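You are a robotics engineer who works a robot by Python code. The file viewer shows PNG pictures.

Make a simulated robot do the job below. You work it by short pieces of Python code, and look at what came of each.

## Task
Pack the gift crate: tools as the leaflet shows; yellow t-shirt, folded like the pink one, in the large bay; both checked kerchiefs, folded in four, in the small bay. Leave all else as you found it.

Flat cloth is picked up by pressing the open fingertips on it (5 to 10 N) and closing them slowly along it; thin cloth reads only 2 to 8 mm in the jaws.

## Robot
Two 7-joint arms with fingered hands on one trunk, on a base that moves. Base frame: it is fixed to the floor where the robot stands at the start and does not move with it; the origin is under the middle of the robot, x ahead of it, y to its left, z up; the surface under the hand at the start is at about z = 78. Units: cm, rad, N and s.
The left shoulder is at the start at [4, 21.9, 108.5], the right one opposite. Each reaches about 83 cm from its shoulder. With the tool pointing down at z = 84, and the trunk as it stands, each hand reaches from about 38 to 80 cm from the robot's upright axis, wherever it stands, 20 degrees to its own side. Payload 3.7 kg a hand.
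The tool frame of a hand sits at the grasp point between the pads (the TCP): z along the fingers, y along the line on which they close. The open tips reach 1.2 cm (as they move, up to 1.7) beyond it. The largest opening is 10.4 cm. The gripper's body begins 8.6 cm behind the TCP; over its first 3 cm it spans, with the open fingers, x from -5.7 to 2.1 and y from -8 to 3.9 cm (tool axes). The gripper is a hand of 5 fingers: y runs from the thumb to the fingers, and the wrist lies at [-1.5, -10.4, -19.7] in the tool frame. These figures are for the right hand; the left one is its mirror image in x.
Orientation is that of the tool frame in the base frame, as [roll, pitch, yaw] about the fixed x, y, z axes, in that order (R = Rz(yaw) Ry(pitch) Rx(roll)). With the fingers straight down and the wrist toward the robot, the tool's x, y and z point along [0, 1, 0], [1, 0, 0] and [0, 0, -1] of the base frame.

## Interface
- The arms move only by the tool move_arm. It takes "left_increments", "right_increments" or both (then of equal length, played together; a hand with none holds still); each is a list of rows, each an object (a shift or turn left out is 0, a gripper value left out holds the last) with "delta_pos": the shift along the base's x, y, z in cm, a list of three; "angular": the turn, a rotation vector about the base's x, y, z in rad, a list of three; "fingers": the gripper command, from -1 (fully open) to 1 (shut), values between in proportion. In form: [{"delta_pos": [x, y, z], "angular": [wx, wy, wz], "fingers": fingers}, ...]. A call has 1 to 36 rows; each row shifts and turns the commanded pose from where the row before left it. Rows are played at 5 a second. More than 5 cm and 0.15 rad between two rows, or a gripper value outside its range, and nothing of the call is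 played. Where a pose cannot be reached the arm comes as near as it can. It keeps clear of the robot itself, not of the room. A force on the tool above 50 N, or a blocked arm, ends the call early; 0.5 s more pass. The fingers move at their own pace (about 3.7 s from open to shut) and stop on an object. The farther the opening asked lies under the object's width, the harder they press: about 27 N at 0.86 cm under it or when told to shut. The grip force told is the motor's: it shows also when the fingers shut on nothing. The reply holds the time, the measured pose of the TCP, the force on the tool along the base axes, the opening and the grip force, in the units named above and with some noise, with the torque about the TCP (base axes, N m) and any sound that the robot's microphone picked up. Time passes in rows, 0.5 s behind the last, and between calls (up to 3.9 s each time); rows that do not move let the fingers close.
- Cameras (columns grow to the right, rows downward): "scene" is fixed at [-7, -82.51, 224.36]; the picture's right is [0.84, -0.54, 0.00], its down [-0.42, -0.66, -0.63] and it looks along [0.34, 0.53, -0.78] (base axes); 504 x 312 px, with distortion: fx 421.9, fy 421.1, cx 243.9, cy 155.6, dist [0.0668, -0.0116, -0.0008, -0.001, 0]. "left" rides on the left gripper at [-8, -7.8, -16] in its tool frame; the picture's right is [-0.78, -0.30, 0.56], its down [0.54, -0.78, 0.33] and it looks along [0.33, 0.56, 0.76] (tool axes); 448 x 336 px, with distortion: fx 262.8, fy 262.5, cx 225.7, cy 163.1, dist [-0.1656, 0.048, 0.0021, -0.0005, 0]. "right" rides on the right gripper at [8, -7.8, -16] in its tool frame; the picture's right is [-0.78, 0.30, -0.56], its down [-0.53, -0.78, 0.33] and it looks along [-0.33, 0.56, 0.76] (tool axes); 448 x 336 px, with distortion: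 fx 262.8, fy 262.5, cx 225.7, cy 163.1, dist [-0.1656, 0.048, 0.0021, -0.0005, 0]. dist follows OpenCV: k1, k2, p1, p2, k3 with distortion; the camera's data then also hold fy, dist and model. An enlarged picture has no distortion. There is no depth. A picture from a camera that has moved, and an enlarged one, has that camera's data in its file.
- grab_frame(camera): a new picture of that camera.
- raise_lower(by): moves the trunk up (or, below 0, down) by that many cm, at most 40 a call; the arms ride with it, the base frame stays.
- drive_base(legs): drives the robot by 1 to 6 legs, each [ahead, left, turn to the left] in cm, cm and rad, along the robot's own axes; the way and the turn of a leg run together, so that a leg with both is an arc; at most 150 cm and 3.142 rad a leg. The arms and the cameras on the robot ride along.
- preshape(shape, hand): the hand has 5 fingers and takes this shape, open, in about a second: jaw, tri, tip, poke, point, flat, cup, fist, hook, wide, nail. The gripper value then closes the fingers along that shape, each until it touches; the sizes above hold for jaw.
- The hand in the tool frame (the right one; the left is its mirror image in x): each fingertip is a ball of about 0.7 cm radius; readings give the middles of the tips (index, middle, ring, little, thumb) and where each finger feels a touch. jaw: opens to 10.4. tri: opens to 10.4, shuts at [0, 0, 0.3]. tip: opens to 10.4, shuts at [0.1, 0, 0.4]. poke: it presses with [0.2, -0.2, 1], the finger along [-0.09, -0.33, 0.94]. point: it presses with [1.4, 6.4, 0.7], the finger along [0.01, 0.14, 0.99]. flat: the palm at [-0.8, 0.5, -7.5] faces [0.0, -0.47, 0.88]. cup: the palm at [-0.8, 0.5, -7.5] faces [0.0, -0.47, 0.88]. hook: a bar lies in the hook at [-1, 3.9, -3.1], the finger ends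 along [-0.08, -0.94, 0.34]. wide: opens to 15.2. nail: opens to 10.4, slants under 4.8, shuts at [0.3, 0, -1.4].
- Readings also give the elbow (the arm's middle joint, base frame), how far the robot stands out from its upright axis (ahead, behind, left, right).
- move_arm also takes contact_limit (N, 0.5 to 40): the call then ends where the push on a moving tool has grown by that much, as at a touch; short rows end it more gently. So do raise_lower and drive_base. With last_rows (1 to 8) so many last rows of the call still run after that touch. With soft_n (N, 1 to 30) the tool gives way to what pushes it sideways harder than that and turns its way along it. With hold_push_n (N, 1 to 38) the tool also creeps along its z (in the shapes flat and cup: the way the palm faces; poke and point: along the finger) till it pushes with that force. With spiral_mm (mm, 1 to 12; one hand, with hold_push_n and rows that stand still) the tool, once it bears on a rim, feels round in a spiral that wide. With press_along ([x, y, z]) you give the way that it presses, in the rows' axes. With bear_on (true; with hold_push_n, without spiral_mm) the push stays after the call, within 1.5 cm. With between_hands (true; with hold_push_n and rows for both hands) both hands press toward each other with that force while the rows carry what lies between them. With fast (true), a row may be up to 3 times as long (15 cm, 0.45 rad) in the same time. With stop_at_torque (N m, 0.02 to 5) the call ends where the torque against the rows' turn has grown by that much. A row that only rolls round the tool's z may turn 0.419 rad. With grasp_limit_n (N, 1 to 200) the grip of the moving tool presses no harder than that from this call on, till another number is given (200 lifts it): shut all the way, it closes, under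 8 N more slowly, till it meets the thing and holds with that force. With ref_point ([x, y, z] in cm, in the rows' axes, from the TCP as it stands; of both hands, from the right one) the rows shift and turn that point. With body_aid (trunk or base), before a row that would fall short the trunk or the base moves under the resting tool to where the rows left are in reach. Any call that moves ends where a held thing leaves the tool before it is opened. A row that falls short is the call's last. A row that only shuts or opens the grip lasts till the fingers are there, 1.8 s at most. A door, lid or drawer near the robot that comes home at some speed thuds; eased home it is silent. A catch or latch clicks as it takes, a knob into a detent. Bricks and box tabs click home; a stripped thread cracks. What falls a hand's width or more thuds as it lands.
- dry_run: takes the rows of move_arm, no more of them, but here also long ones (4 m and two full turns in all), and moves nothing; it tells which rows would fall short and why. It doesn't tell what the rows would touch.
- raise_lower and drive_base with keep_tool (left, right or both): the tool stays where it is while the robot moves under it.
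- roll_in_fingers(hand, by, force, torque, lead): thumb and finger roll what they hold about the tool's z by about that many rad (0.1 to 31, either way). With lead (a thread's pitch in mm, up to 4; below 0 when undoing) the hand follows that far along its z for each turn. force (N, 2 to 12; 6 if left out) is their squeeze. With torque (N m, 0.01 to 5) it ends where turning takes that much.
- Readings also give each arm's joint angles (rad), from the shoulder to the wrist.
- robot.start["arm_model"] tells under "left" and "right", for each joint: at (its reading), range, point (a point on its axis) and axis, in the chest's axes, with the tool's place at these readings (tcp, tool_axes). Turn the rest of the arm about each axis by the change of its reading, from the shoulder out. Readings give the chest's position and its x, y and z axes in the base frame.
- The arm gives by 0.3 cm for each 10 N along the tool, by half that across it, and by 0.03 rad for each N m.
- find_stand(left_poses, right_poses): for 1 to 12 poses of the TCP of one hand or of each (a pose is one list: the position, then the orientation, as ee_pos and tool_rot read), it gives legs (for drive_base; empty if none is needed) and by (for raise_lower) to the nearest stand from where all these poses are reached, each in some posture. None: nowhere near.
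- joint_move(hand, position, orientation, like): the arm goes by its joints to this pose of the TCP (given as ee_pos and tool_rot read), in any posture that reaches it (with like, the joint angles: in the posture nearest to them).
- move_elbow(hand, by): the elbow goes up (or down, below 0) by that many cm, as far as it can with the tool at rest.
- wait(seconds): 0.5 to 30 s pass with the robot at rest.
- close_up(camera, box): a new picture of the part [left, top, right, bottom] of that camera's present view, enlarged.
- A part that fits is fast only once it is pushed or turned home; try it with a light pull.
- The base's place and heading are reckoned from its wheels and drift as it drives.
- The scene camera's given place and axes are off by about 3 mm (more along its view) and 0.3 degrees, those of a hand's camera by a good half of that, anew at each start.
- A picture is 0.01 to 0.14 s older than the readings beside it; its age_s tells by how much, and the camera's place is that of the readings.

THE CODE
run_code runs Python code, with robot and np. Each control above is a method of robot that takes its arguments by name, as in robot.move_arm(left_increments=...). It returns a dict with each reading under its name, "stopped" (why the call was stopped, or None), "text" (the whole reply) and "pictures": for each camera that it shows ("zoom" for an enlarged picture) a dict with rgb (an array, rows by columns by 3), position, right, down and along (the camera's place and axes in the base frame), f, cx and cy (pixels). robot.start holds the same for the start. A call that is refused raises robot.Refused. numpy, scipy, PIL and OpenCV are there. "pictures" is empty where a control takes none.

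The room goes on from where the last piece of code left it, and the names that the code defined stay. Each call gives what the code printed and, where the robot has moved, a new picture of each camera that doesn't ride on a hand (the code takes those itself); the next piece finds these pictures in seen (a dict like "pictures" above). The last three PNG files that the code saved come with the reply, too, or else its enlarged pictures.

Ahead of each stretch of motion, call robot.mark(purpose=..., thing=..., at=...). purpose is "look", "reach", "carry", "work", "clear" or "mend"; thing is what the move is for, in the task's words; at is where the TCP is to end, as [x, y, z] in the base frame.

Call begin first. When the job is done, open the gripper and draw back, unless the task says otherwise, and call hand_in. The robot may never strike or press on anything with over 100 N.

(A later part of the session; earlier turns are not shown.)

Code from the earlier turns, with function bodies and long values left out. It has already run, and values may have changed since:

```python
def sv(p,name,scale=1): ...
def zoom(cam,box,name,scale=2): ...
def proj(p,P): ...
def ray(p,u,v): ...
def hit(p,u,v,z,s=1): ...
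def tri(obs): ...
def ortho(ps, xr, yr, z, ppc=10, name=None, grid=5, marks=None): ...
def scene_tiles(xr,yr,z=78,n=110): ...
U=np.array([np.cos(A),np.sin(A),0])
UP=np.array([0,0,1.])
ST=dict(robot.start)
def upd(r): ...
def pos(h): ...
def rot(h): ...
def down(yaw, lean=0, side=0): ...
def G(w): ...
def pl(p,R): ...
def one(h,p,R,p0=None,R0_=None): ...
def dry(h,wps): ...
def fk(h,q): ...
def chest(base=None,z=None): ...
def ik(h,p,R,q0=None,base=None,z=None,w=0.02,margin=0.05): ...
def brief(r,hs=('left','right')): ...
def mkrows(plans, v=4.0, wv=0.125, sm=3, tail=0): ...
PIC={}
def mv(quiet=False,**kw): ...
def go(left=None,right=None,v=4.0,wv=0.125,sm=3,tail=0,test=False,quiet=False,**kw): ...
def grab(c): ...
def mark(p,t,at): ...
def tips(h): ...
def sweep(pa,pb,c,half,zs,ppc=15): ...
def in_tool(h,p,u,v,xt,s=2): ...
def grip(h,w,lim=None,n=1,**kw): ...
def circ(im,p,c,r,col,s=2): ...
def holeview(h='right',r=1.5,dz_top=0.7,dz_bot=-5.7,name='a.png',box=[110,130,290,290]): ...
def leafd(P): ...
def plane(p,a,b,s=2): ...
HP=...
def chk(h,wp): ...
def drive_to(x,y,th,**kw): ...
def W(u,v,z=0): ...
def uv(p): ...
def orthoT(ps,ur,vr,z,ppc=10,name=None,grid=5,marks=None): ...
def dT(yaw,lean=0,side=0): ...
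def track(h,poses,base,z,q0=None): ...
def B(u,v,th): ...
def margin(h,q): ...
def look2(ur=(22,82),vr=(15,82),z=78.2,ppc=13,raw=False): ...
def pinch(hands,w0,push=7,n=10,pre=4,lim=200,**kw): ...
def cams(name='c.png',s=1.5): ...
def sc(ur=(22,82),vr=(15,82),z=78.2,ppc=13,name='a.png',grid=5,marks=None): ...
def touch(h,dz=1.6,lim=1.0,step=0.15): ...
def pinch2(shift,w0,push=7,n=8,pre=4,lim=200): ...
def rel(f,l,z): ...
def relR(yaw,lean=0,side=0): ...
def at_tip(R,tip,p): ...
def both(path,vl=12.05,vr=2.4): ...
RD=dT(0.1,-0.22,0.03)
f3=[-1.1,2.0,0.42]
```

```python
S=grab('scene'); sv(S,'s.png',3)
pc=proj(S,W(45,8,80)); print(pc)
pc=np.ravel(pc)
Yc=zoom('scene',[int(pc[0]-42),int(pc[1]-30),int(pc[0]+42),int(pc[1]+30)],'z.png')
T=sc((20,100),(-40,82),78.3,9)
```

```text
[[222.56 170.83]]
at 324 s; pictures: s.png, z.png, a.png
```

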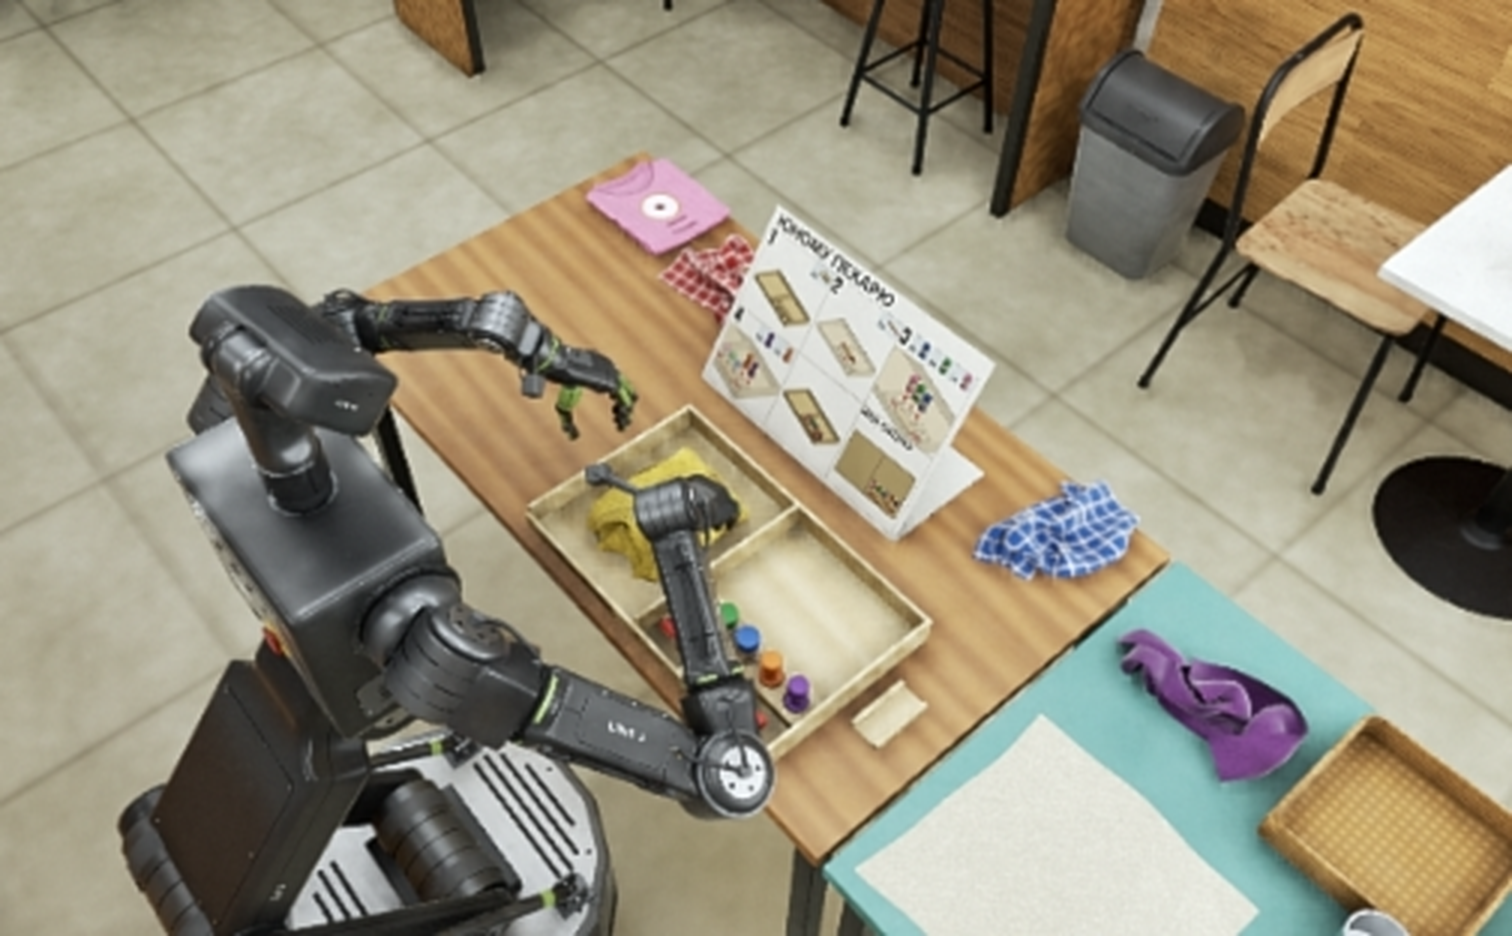

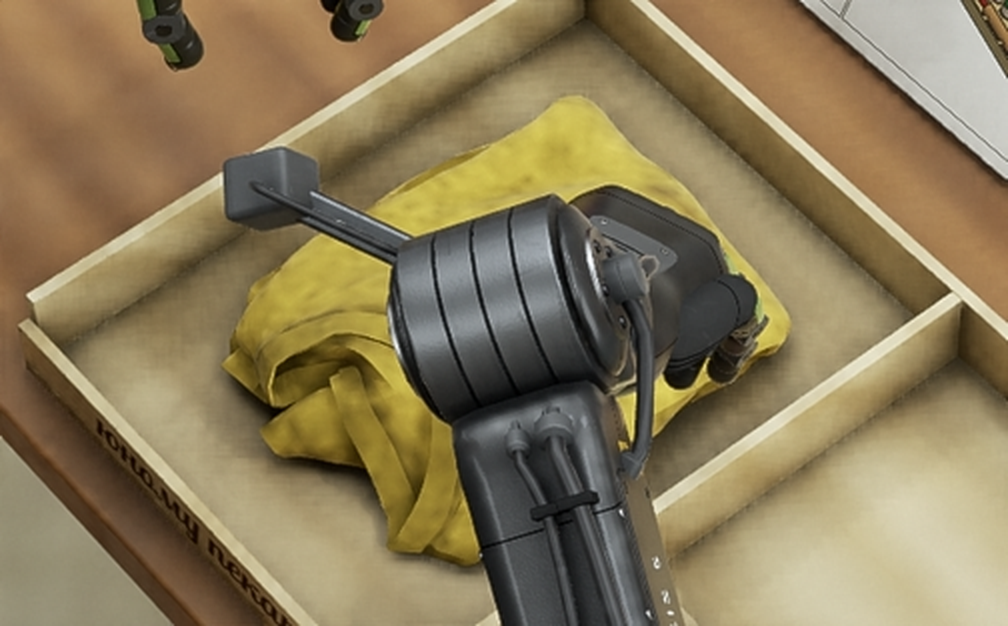

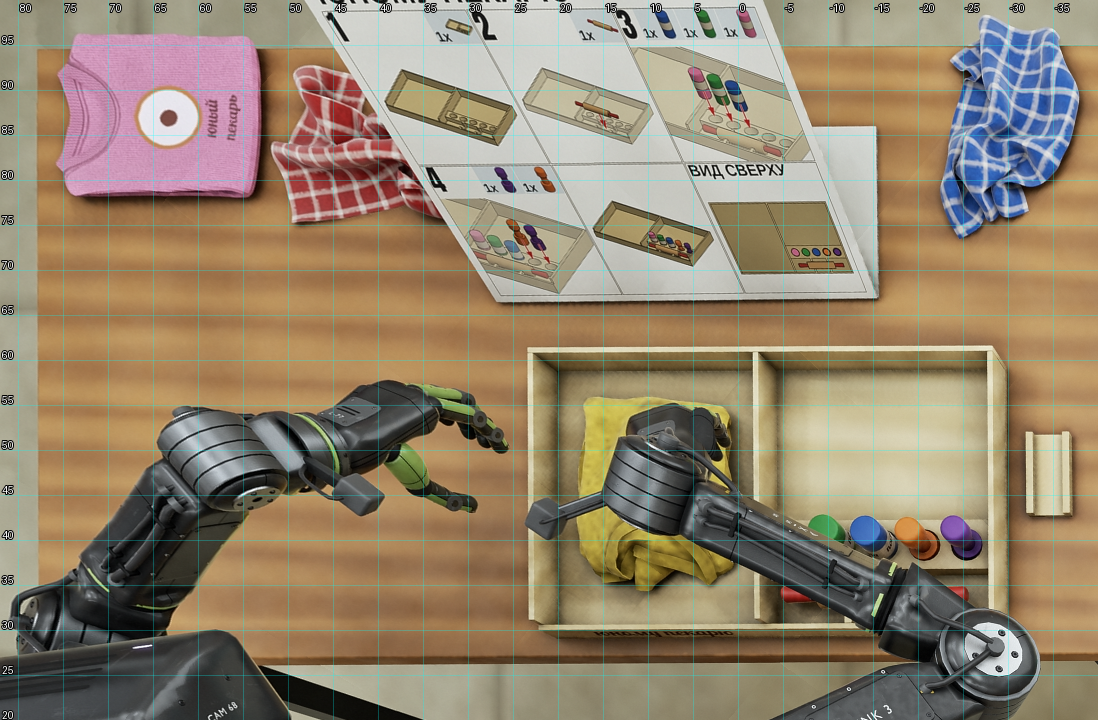

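```python
Ya=zoom('left',[215,45,440,255],'za.png'); Yb=zoom('right',[25,45,250,245],'zb.png')
import glob,os; print(sorted(glob.glob('*.png'),key=os.path.getmtime)[-40:]); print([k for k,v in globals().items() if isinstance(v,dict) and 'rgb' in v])
```

```text
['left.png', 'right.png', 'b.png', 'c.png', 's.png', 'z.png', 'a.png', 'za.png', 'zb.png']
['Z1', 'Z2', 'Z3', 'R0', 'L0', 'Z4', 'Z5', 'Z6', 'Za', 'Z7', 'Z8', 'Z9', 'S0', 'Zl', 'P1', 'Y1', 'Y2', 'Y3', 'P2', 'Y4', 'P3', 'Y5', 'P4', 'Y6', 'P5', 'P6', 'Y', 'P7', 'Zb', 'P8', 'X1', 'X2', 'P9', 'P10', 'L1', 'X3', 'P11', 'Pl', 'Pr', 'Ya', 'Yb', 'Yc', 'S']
at 324 s; pictures: za.png, zb.png
```

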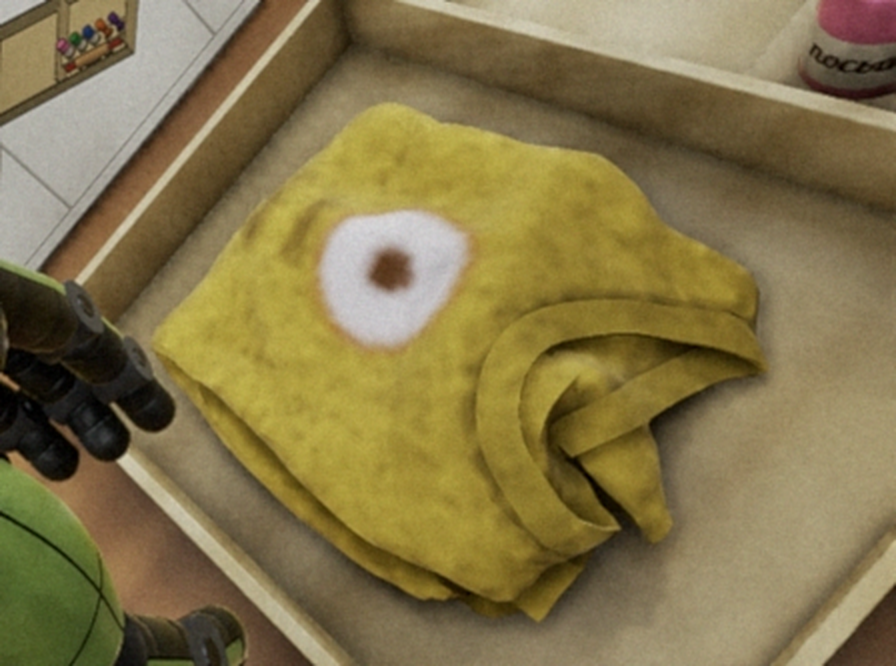

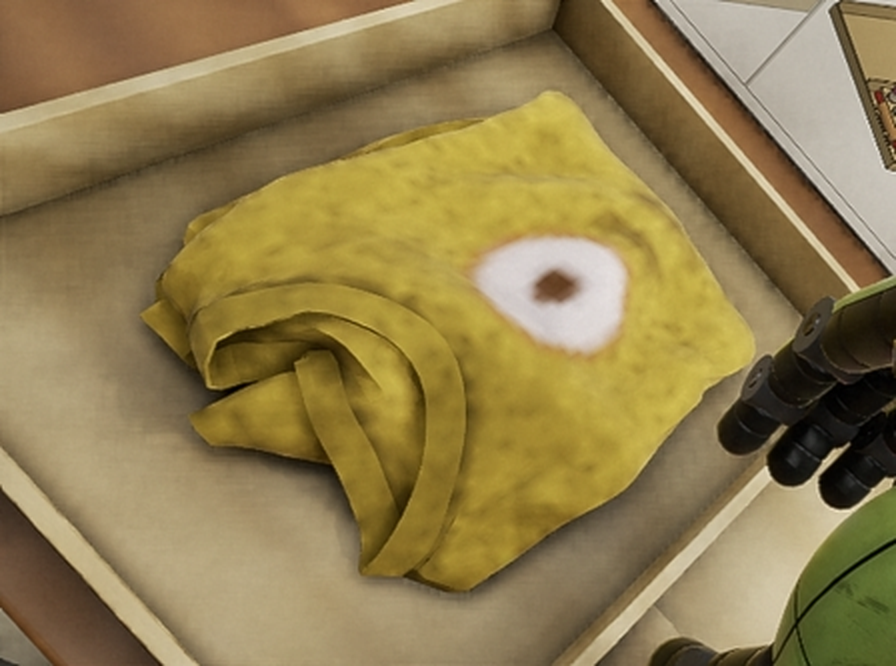

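```python
P_={'donut':((390,268),(555,286)),'farL':((155,340),(555,93)),'farR':((390,103),(752,365)),'flap':((665,535),(192,418)),'colR':((765,372),(362,572)),'colL':((617,528),(208,387)),'lowL':((540,620),(142,316)),'backcol':((558,437),(300,357))}
for k,(a,b) in P_.items():
    X,res=tri([(Ya,*a,2),(Yb,*b,2)]); print(k,uv(X),res)
for k,a,c in (('flap',(665,535),(262,432)),('lowL',(540,620),(221,365)),('colR',(765,372),(390,550)),('farL',(155,340),(578,97)),('backcol',(558,437),(338,373))):
    X,res=tri([(Ya,*a,2),(Yc,*c,2)]); X2,r2=tri([(Yb,*P_[k][1],2),(Yc,*c,2)]); print(k,'L+scene',uv(X),res,'R+scene',uv(X2),r2)
```

```text
donut [46.54  6.39 82.99] [0.23 0.23]
farL [53.97 14.38 81.99] [0.21 0.21]
farR [52.86 -0.88 81.43] [0.16 0.16]
flap [34.3   9.07 81.44] [0.31 0.31]
colR [35.32  2.31 79.73] [0.34 0.34]
colL [35.29  9.71 81.43] [0.23 0.23]
lowL [35.38 13.39 80.13] [0.29 0.29]
backcol [37.82  8.63 82.85] [0.03 0.03]
flap L+scene [33.72  9.18 81.28] [0.29 0.29] R+scene [34.58 10.26 79.12] [0.51 0.51]
lowL L+scene [34.79 13.56 80.32] [0.31 0.31] R+scene [36.02 15.51 76.78] [0.48 0.48]
colR L+scene [34.77  2.4  79.57] [0.24 0.24] R+scene [35.25  2.55 79.06] [0.56 0.56]
farL L+scene [53.85 14.39 81.76] [0.03 0.03] R+scene [53.24 13.68 83.02] [0.13 0.13]
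backcol L+scene [37.39  8.71 82.73] [0.42 0.42] R+scene [37.74  9.19 81.77] [0.43 0.43]
at 324 s; pictures: none, as the robot has not moved
```

```python
L_=grab('left');R_=grab('right')
orthoT([L_],(25,65),(-10,25),83.2,20,'a.png',5)
orthoT([R_],(25,65),(-10,25),83.2,20,'b.png',5)
orthoT([R_],(25,65),(-10,25),80.5,20,'c.png',5)
print(HP.shape); print(tips('right')); print(ST.keys())
```

```text
(11, 3)
[[42.62  3.63 91.74]
 [43.4   2.17 91.51]
 [44.38  0.75 91.68]
 [45.42 -0.54 92.75]
 [37.36 -0.21 91.65]]
dict_keys(['stopped', 'text', 't', 'left_ee_pos', 'left_tool_rot', 'left_wrist_force', 'left_moment', 'left_grip_width', 'left_gripper_force', 'left_shape', 'left_fingertips', 'left_joint angles', 'left_elbow', 'right_ee_pos', 'right_tool_rot', 'right_wrist_force', 'right_moment', 'right_grip_width', 'right_gripper_force', 'right_shape', 'right_fingertips', 'right_joint angles', 'right_elbow', 'trunk travel left (down, up)', 'robot x, y, heading', 'stands out', 'chest position', 'chest axes', 'pictures', 'arm_model', 'left_mean force', 'right_mean force', "right joints allow a turn about the tool's z of", 'right_touch', 'stopped in row 5 (right hand)', 'stopped in row 4 (right hand)', 'stopped in row 7 (right hand)', 'stopped in row 9 (right hand)', "left joints allow a turn about the tool's z of", 'stopped in row 6 (right hand)', 'stopped in row 8 (right hand)', 'left_touch', 'stopped in row 10 (left hand)', 'left_still pressing with', 'stopped in row 14 (left hand)', 'right hand out of reach, approached as far as the arm can', 'cut short', 'stopped in row 10 (right hand)'])
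at 324 s; pictures: a.png, b.png, c.png
```

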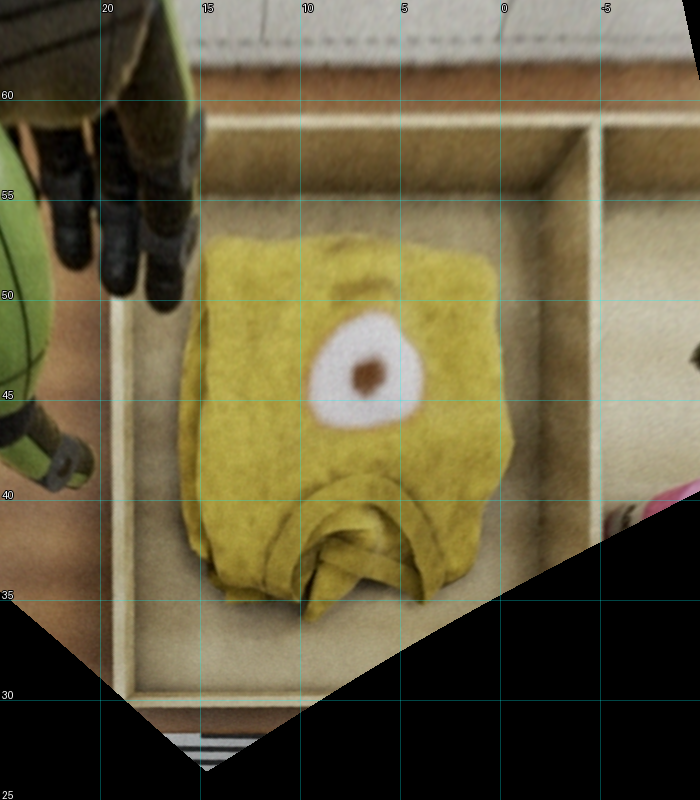

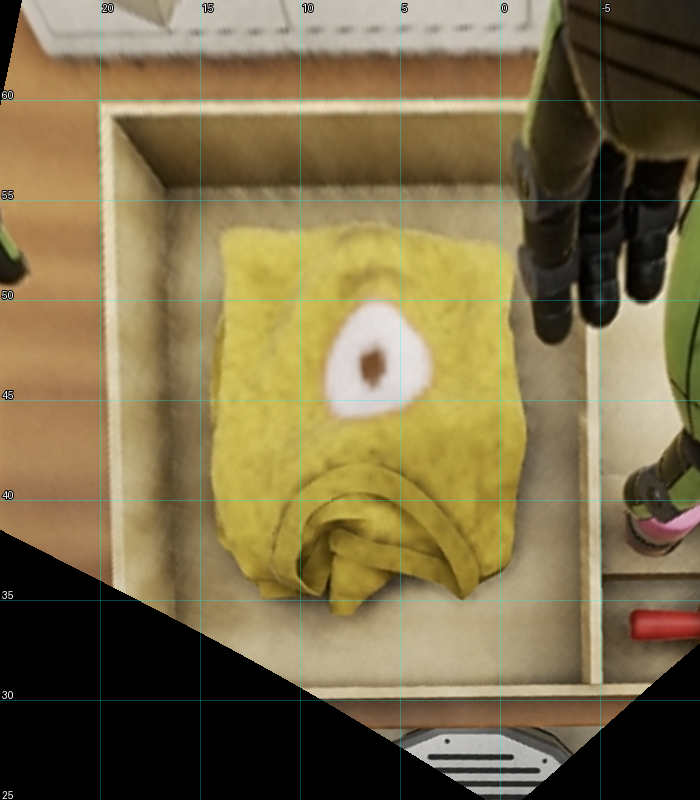

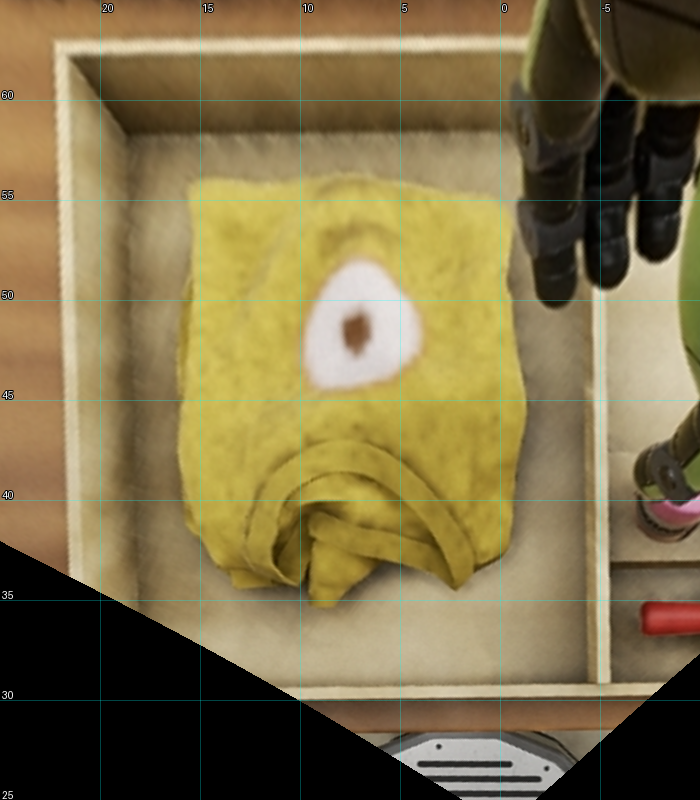

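```python
for yw,sd in((0.2,0.28),(0.25,0.24),(0.2,0.24)):
    RLp=dT(-yw,0,-sd); RRp=dT(yw,0,sd); print(yw,sd)
    go(left=[(W(51,12.3,88),RLp),(W(52,11.9,80.3),RLp),(W(49.7,11.9,80.3),RLp),(W(33,11.9,100),dT(-yw,-0.2,-sd)),(W(28,11.9,98),dT(-yw,-0.3,-sd))],
       right=[(W(51,2.3,88),RRp),(W(52.2,2.7,80.3),RRp),(W(49.9,2.7,80.3),RRp),(W(33.2,2.7,100),dT(yw,-0.2,sd)),(W(28.2,2.7,98),dT(yw,-0.3,sd))],test=True)
print(HP)
```

```text
0.2 0.28
16 rows: every row is in reach
left fingertips at the last pose, as now bent (base frame): [[29.1, 14.7, 96.8], [29.1, 16.3, 96.3], [29.3, 17.9, 96.2], [29.8, 19.7, 96.9], [22.9, 15.7, 98.6]]
right fingertips at the last pose, as now bent (base frame): [[30.1, 8.0, 96.8], [30.6, 6.5, 96.4], [31.2, 4.9, 96.3], [32.2, 3.3, 96.9], [24.5, 5.4, 98.7]]
0.25 0.24
16 rows: every row is in reach
left fingertips at the last pose, as now bent (base frame): [[29.0, 14.5, 96.8], [29.1, 16.2, 96.4], [29.4, 17.8, 96.3], [30.0, 19.5, 97.1], [22.9, 15.9, 98.6]]
right fingertips at the last pose, as now bent (base frame): [[30.1, 8.2, 96.8], [30.6, 6.6, 96.4], [31.3, 5.1, 96.4], [32.4, 3.6, 97.1], [24.5, 5.3, 98.7]]
0.2 0.24
16 rows: every row is in reach
left fingertips at the last pose, as now bent (base frame): [[29.1, 14.7, 96.8], [29.1, 16.3, 96.4], [29.3, 18.0, 96.3], [29.8, 19.7, 97.1], [22.9, 15.7, 98.6]]
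right fingertips at the last pose, as now bent (base frame): [[30.1, 8.0, 96.8], [30.6, 6.4, 96.4], [31.2, 4.9, 96.4], [32.2, 3.3, 97.1], [24.5, 5.4, 98.7]]
[[  2.4   5.5  -3. ]
 [  2.4   4.   -9. ]
 [  2.4   2.  -13. ]
 [  2.4  -3.  -16. ]
 [  8.   -7.8 -16. ]
 [ 10.   -6.  -17. ]
 [ 10.  -10.  -15. ]
 [ -5.8   3.   -9. ]
 [ -1.5 -10.4 -19.7]
 [  1.    3.    0.4]
 [  0.   -3.    0.3]]
at 324 s; pictures: scene
```

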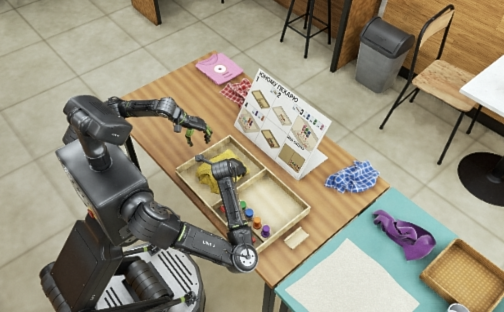

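```python
RLp=dT(-0.23,0,-0.25); RRp=dT(0.23,0,0.25)
mark('mend','yellow t-shirt',W(52.1,2.9,80.3))
go(left=[(W(50,12.6,88.5),RLp,4.6),(W(51.8,11.8,85),RLp,4.6,2.5)],right=[(W(50,2.0,88.5),RRp,4.6),(W(52.0,2.9,85),RRp,4.6,2.5)])
cams()
for h in('left','right'): print([uv(t) for t in tips(h)])
```

```text
t=326.2 stop=None
 l p=[49.72, 18.62, 84.97] rot=[-3.14, 0.251, 1.471] F=[-0.5, 0.0, -0.9] w=4.58 gf=0.1 q=[0.83, 0.45, -0.89, 1.71, 0.69, -1.25, 0.78] el=[18.9, 44.81, 95.7]
 r p=[51.14, 9.84, 85.03] rot=[3.141, -0.246, 1.941] F=[-0.4, 0.5, 0.5] w=4.62 gf=0.0 q=[0.82, 0.43, -0.86, 1.7, 0.68, -1.27, 0.73] el=[27.5, -22.8, 95.2]
  left joints allow a turn about the tool's z of: [2.094, -2.443] | right joints allow a turn about the tool's z of: [2.443, -2.094]
  base [-2.91, 7.26, 0.127] chest z 114.3
[array([54.52, 10.38, 84.76]), array([54.91, 11.96, 84.3 ]), array([55.44, 13.59, 84.36]), array([55.97, 15.19, 85.01]), array([48.68, 12.46, 84.67])]
[array([54.78,  4.25, 84.76]), array([55.2 ,  2.67, 84.34]), array([55.62,  1.05, 84.38]), array([56.23, -0.69, 85.12]), array([48.92,  2.23, 84.75])]
at 326 s; pictures: scene, c.png
```

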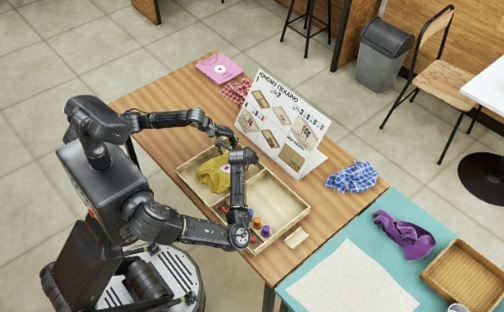

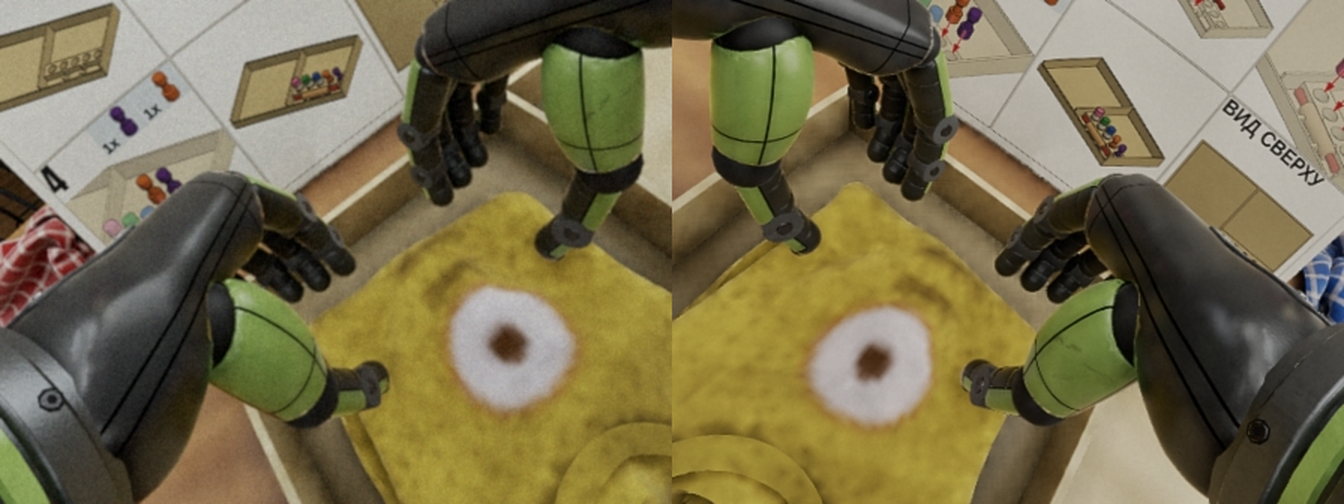

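```python
go(left=[(W(51.8,11.8,80.6),RLp,4.6,1.0)],right=[(W(52.0,2.9,80.6),RRp,4.6,1.0)],contact_limit=5)
cams()
for h in('left','right'): print([uv(t) for t in tips(h)])
```

```text
t=328.8 stop=stopped in row 7 (right hand): the force on the tool changed by as much as was asked; the commanded pose now lies on the row's line, as far along as the tool got
 l p=[49.72, 18.7, 81.02] rot=[-3.14, 0.251, 1.471] F=[-0.2, 0.6, 0.7] w=4.58 gf=0.1 q=[0.77, 0.45, -0.91, 1.66, 0.64, -1.16, 0.75] el=[17.7, 44.49, 94.21]
 r p=[51.22, 9.84, 81.13] rot=[-3.138, -0.246, 1.931] F=[-0.4, 0.5, 3.5] w=4.65 gf=0.1 q=[0.76, 0.42, -0.87, 1.64, 0.63, -1.18, 0.72] el=[26.3, -22.7, 93.69]
  left joints allow a turn about the tool's z of: [1.92, -2.443] | right joints allow a turn about the tool's z of: [2.269, -1.92] | stopped in row 7 (right hand): the force on the tool changed by as much as was asked; the commanded pose now lies on the row's line, as far along as the tool got
  base [-2.91, 7.26, 0.127] chest z 114.3
[array([54.53, 10.46, 80.81]), array([54.92, 12.04, 80.35]), array([55.45, 13.67, 80.41]), array([55.98, 15.27, 81.06]), array([48.69, 12.54, 80.72])]
[array([54.87,  4.21, 80.85]), array([55.12,  2.67, 80.48]), array([55.68,  1.01, 80.46]), array([56.28, -0.74, 81.21]), array([49.  ,  2.22, 80.84])]
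at 329 s; pictures: scene, c.png
```

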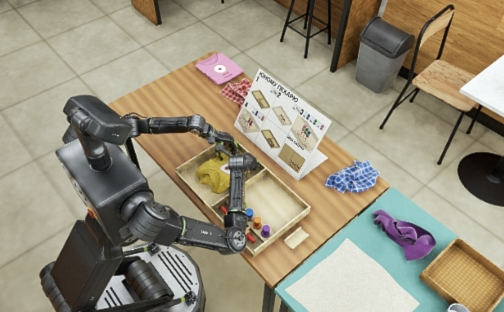

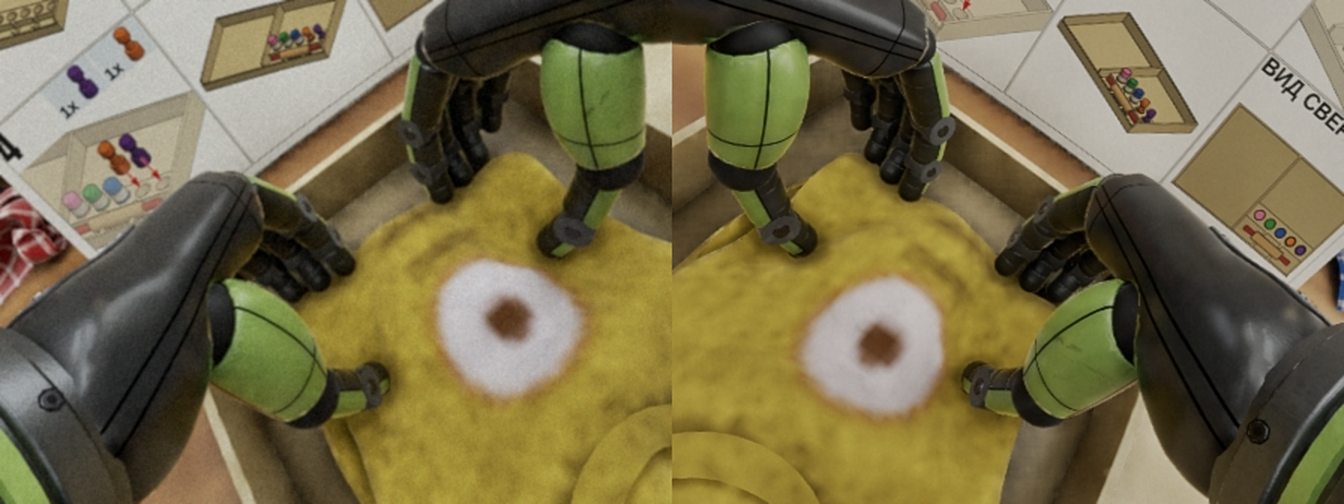

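```python
Uv=W(1,0,0)-W(0,0,0); Vv=W(0,1,0)-W(0,0,0)
r=pinch2({'left':-2.0*Uv+0.1*Vv,'right':-2.0*Uv-0.1*Vv},4.6,push=7,lim=15)
cams()
```

```text
t=332.1 stop=None
 l p=[47.91, 18.35, 80.7] rot=[3.131, 0.255, 1.469] F=[1.6, 0.0, 6.9] w=1.78 gf=14.8 q=[0.72, 0.47, -0.91, 1.74, 0.6, -1.17, 0.79] el=[16.49, 45.01, 93.51]
 r p=[49.27, 9.61, 80.85] rot=[3.135, -0.248, 1.932] F=[1.9, 1.1, 7.6] w=1.75 gf=15.3 q=[0.71, 0.45, -0.87, 1.72, 0.59, -1.19, 0.76] el=[25.3, -23.6, 93.01]
  left joints allow a turn about the tool's z of: [2.269, -2.618] | right joints allow a turn about the tool's z of: [2.618, -2.269]
  base [-2.91, 7.26, 0.127] chest z 114.3
left [49.94 11.73 80.7 ] tips z [80.43 80.12 79.96 80.8  80.75]
right [50.12  2.89 80.85] tips z [80.6  80.21 80.05 80.93 80.89]
at 332 s; pictures: scene, c.png
```

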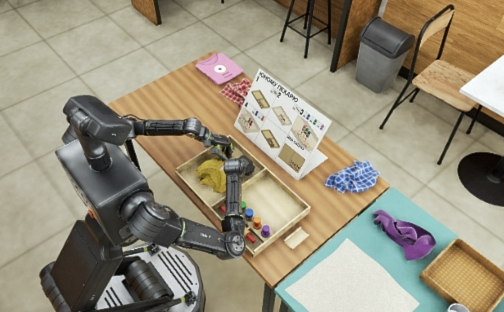

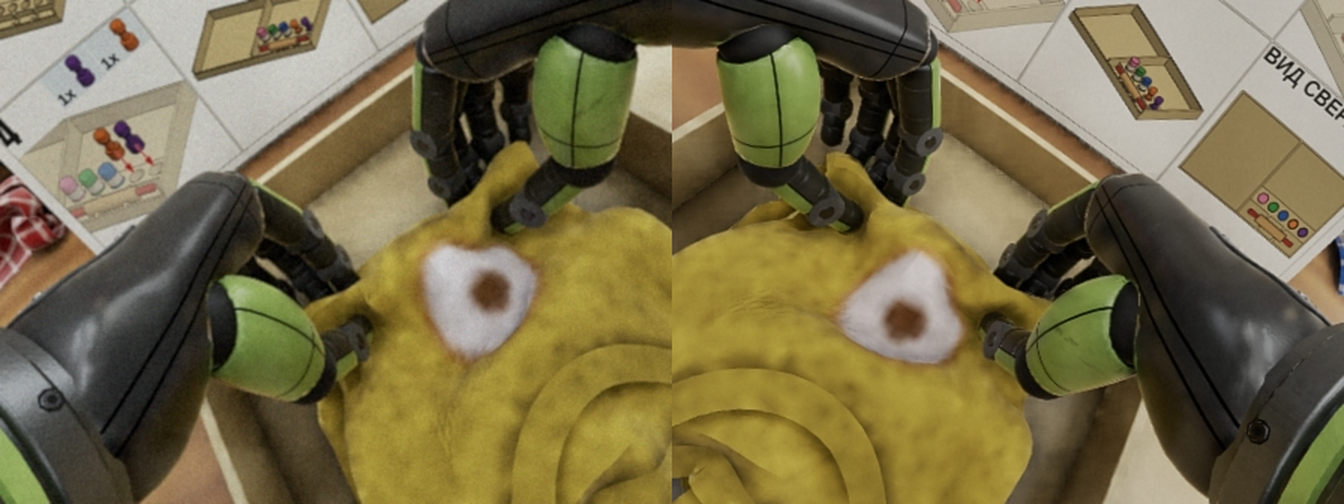

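```python
mark('mend','yellow t-shirt',W(34,2.4,104))
RL2=dT(-0.23,-0.1,-0.25); RR2=dT(0.23,-0.1,0.25)
go(left=[(W(48.5,11.8,85),RLp,None,2),(W(43,12.2,95),RLp,None,3),(W(34,12.3,104),RL2,None,3)],right=[(W(48.7,2.8,85),RRp,None,2),(W(43.2,2.4,95),RRp,None,3),(W(34.2,2.3,104),RR2,None,3)],tail=3)
cams()
pc=np.ravel(proj(grab('scene'),W(36,8,92)))
Yc=zoom('scene',[int(pc[0]-50),int(pc[1]-35),int(pc[0]+50),int(pc[1]+35)],'z.png')
```

```text
t=335.5 stop=None
 l p=[31.83, 16.77, 103.54] rot=[-3.03, 0.241, 1.507] F=[0.0, -0.8, -1.7] w=1.12 gf=14.9 q=[1.31, 0.58, -0.91, 2.33, 1.23, -1.8, 1.4] el=[22.82, 48.9, 108.4]
 r p=[33.43, 6.9, 103.51] rot=[-3.032, -0.253, 1.906] F=[-1.0, 2.4, 0.4] w=1.15 gf=14.4 q=[1.27, 0.58, -0.87, 2.32, 1.22, -1.8, 1.36] el=[32.18, -26.51, 107.61]
  left joints allow a turn about the tool's z of: [4.189, -2.443] | right joints allow a turn about the tool's z of: [2.443, -4.014]
  base [-2.91, 7.26, 0.127] chest z 114.3
at 337 s; pictures: scene, c.png, z.png
```

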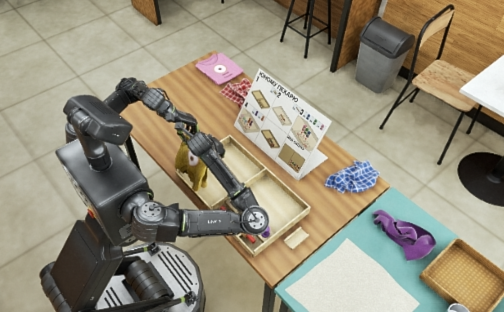

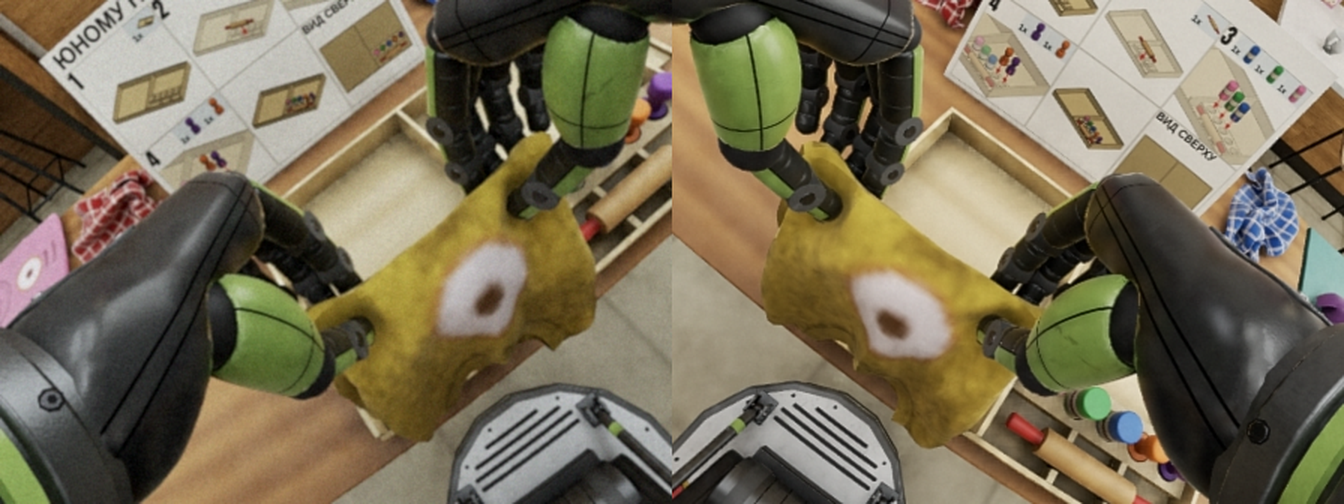

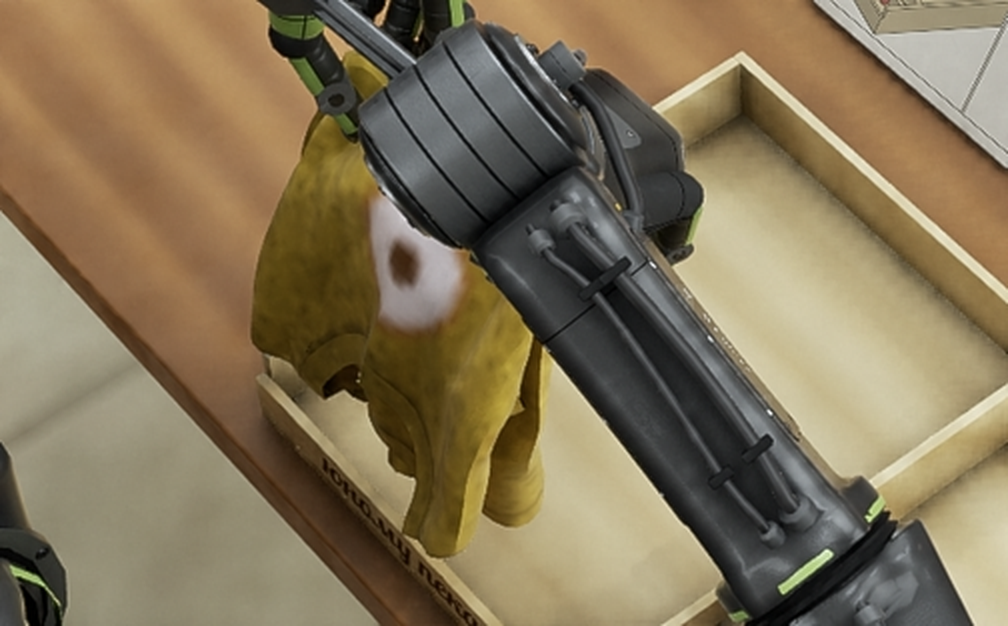

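```python
def hitv(p,x,y,v,s=2):
    a=uv(hit(p,x,y,80,s)); b=uv(hit(p,x,y,100,s)); t=(v-a[1])/(b[1]-a[1]); return (a+t*(b-a)).round(1)
for nm,xy,v in (('T right',(440,555),0),('T collarR',(405,532),2.5),('L right',(515,526),0),('L right',(540,505),-0.5),('T left',(252,345),15),('T colL',(325,397),11),('mid',(400,470),7)):
    print(nm,hitv(Yc,*xy,v), hitv(Yc,*xy,v+1))
Yc2=zoom('scene',[int(pc[0]-30),int(pc[1]-12),int(pc[0]+18),int(pc[1]+32)],'z.png')
Ya=zoom('left',[200,120,420,310],'za.png'); Yb=zoom('right',[40,120,260,310],'zb.png')
```

```text
T right [26.4  0.  91.3] [26.9  1.  89.7]
T collarR [26.2  2.5 90.4] [26.7  3.5 88.8]
L right [30.2  0.  89.9] [30.8  1.  88.2]
L right [31.3 -0.5 91. ] [31.9  0.5 89.4]
T left [26.8 15.  90.6] [27.3 16.  89.2]
T colL [27.9 11.  89.9] [28.4 12.  88.5]
mid [28.9  7.  87.8] [29.4  8.  86.2]
at 337 s; pictures: z.png, za.png, zb.png
```

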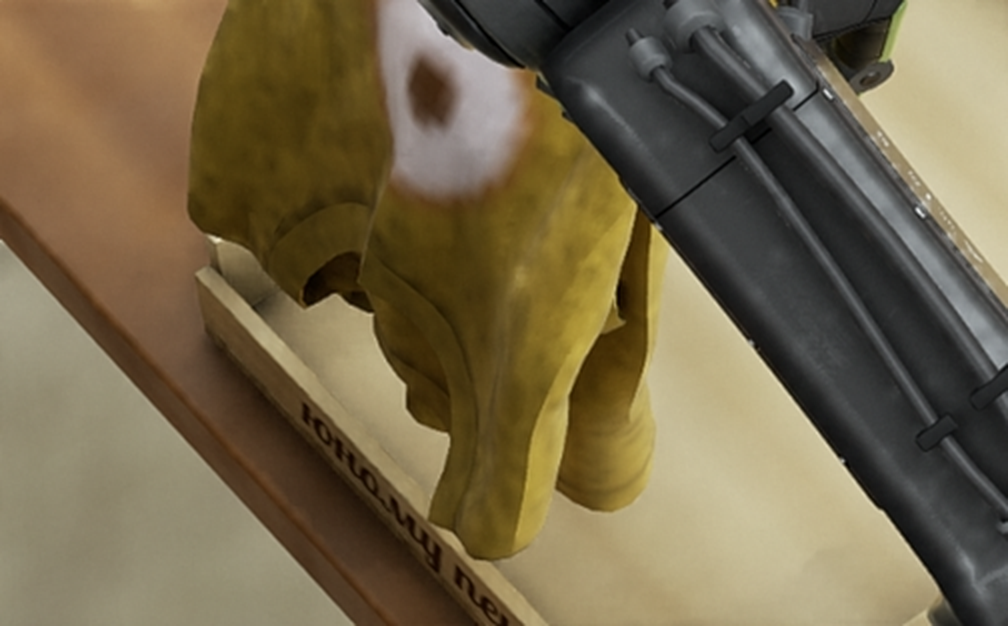

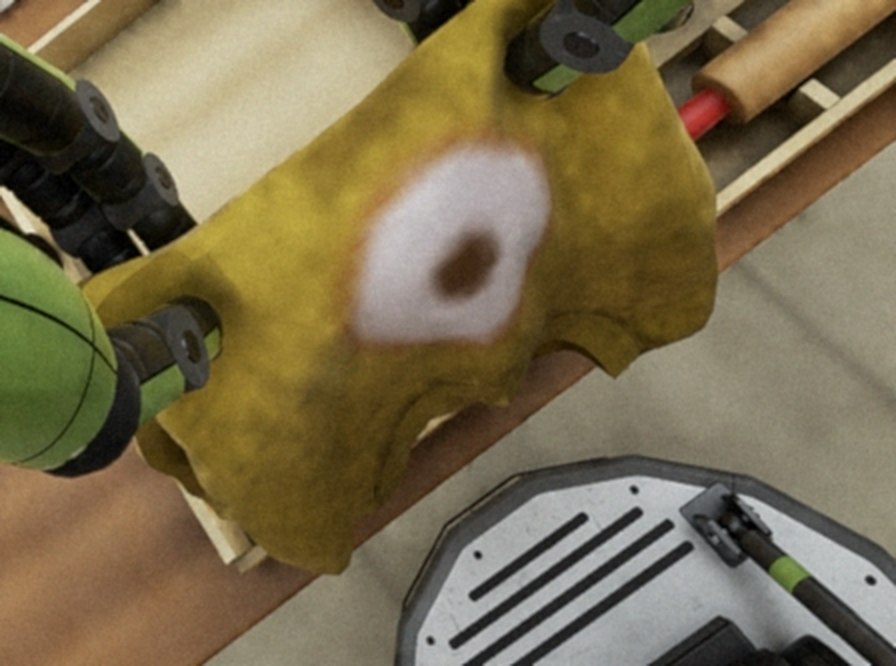

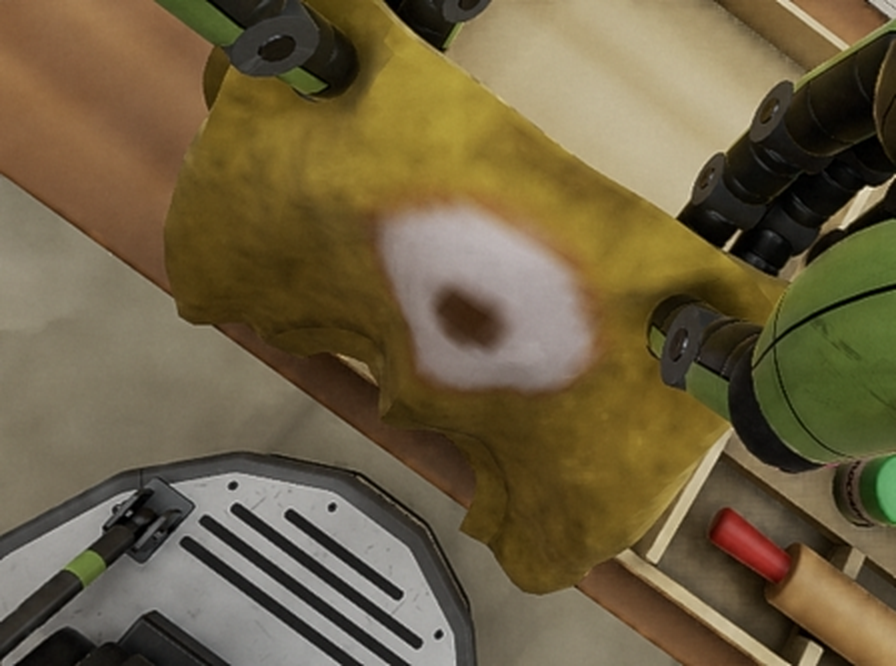

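```python
mark('carry','yellow t-shirt',W(52,2.4,82.3))
pth=[(33.8,97.5,-0.1,2.5),(40,93,-0.05,2.5),(47,87,0,2.5),(51.8,82.6,0,2)]
go(left=[(W(u,12.15,z),dT(-0.23,l,-0.25),None,v) for u,z,l,v in pth],right=[(W(u+0.3,2.35,z),dT(0.23,l,0.25),None,v) for u,z,l,v in pth])
cams()
pc=np.ravel(proj(grab('scene'),W(43,8,80)))
Yc=zoom('scene',[int(pc[0]-42),int(pc[1]-30),int(pc[0]+42),int(pc[1]+30)],'z.png')
```

```text
t=340.5 stop=None
 l p=[49.69, 19.01, 82.59] rot=[3.14, 0.248, 1.476] F=[-0.5, -0.7, -0.8] w=0.98 gf=15.0 q=[0.98, 0.56, -1.18, 1.69, 0.74, -1.06, 0.94] el=[19.72, 47.7, 99.59]
 r p=[51.27, 9.3, 82.6] rot=[-3.136, -0.246, 1.94] F=[-0.4, 1.5, 0.5] w=1.15 gf=14.7 q=[0.95, 0.54, -1.13, 1.66, 0.76, -1.08, 0.87] el=[28.91, -25.5, 98.91]
  left joints allow a turn about the tool's z of: [2.094, -2.443] | right joints allow a turn about the tool's z of: [2.443, -1.92]
  base [-2.91, 7.26, 0.127] chest z 114.4
at 341 s; pictures: scene, c.png, z.png
```

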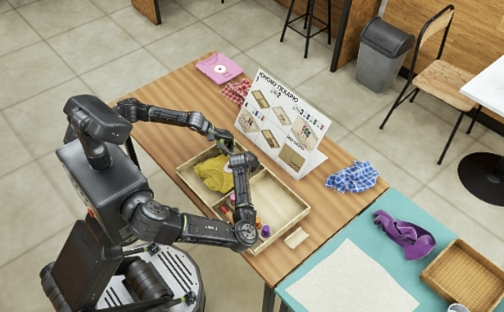

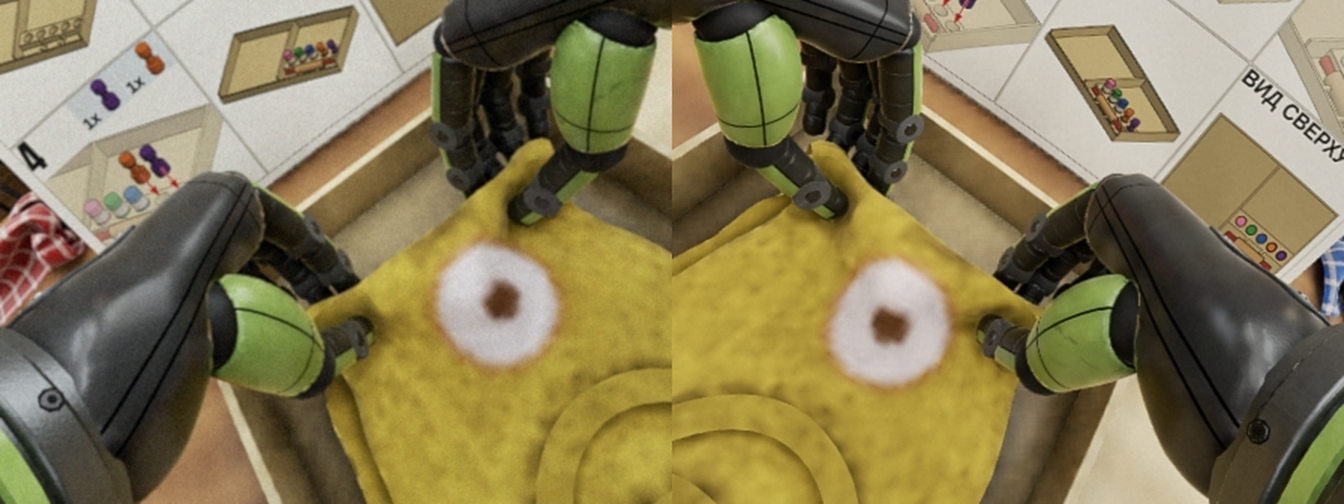

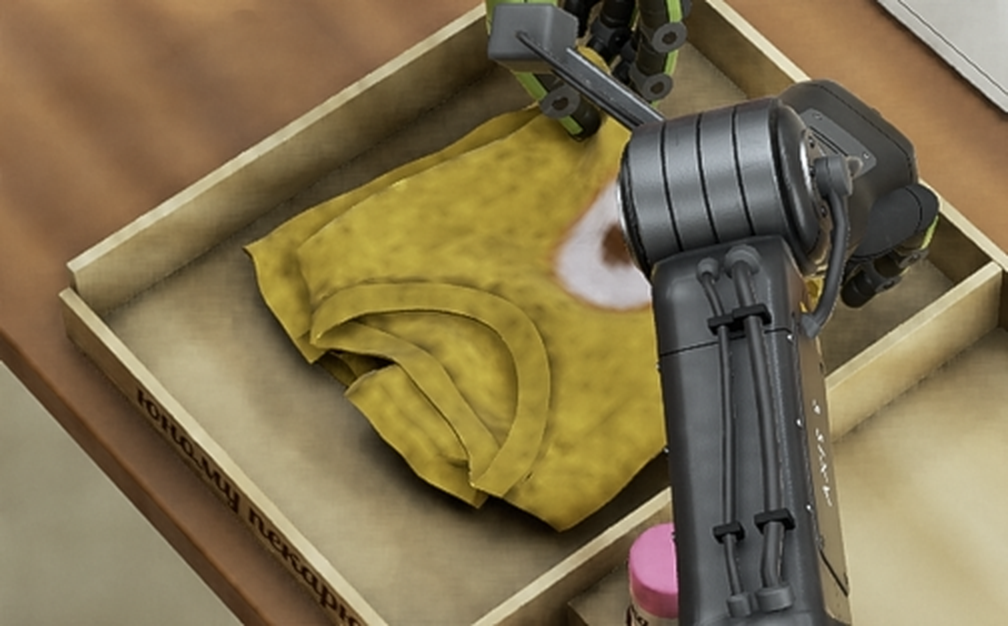

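```python
mark('clear','yellow t-shirt',W(45,-4,94))
go(left=[(W(52.0,11.9,81.3),RLp,None,1.0)],right=[(W(52.3,2.7,81.3),RRp,None,1.0)],sm=1,quiet=True)
r=mv(left_increments=[{'fingers':G(w)} for w in(2,3,4,4.6,4.6)],right_increments=[{'fingers':G(w)} for w in(2,3,4,4.6,4.6)])
go(left=[(W(52.0,11.9,86),RLp,4.6,2.0),(W(47,22,94),dT(-0.1,0,-0.1),5)],right=[(W(52.3,2.7,86),RRp,4.6,2.0),(W(46,-8,94),dT(0.1,0,0.1),5)])
cams()
Yc=zoom('scene',[int(pc[0]-42),int(pc[1]-30),int(pc[0]+42),int(pc[1]+30)],'z.png')
orthoT([PIC['left']],(25,65),(-10,25),80.7,20,'a.png',5)
```

```text
t=343.8 stop=None
 l p=[49.97, 18.8, 81.25] rot=[-3.14, 0.256, 1.477] F=[-0.6, 0.3, -0.1] w=4.44 gf=0.1 q=[0.96, 0.54, -1.19, 1.66, 0.74, -1.03, 0.93] el=[19.59, 47.28, 98.99]
 r p=[51.51, 9.66, 81.33] rot=[-3.142, -0.251, 1.939] F=[-0.3, 0.3, 1.2] w=4.79 gf=0.0 q=[0.93, 0.52, -1.13, 1.64, 0.74, -1.04, 0.87] el=[28.7, -25.07, 98.29]
  left joints allow a turn about the tool's z of: [1.92, -2.443] | right joints allow a turn about the tool's z of: [2.269, -1.92]
  base [-2.91, 7.26, 0.127] chest z 114.4
t=346.3 stop=None
 l p=[43.65, 28.16, 94.03] rot=[-3.14, 0.098, 1.602] F=[-0.2, 0.1, -0.1] w=4.87 gf=0.1 q=[1.15, 0.83, -1.08, 2.07, 0.89, -1.44, 1.04] el=[16.41, 54.2, 105.8]
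 r p=[46.67, -1.69, 94.0] rot=[3.136, -0.099, 1.8] F=[0.1, 0.5, 0.2] w=4.87 gf=0.1 q=[1.09, 0.84, -1.02, 2.1, 0.87, -1.46, 1.02] el=[26.82, -33.6, 105.0]
  left joints allow a turn about the tool's z of: [3.665, -2.094] | right joints allow a turn about the tool's z of: [2.094, -3.665]
  base [-2.91, 7.26, 0.127] chest z 114.3
at 346 s; pictures: scene, c.png, z.png, a.png
```

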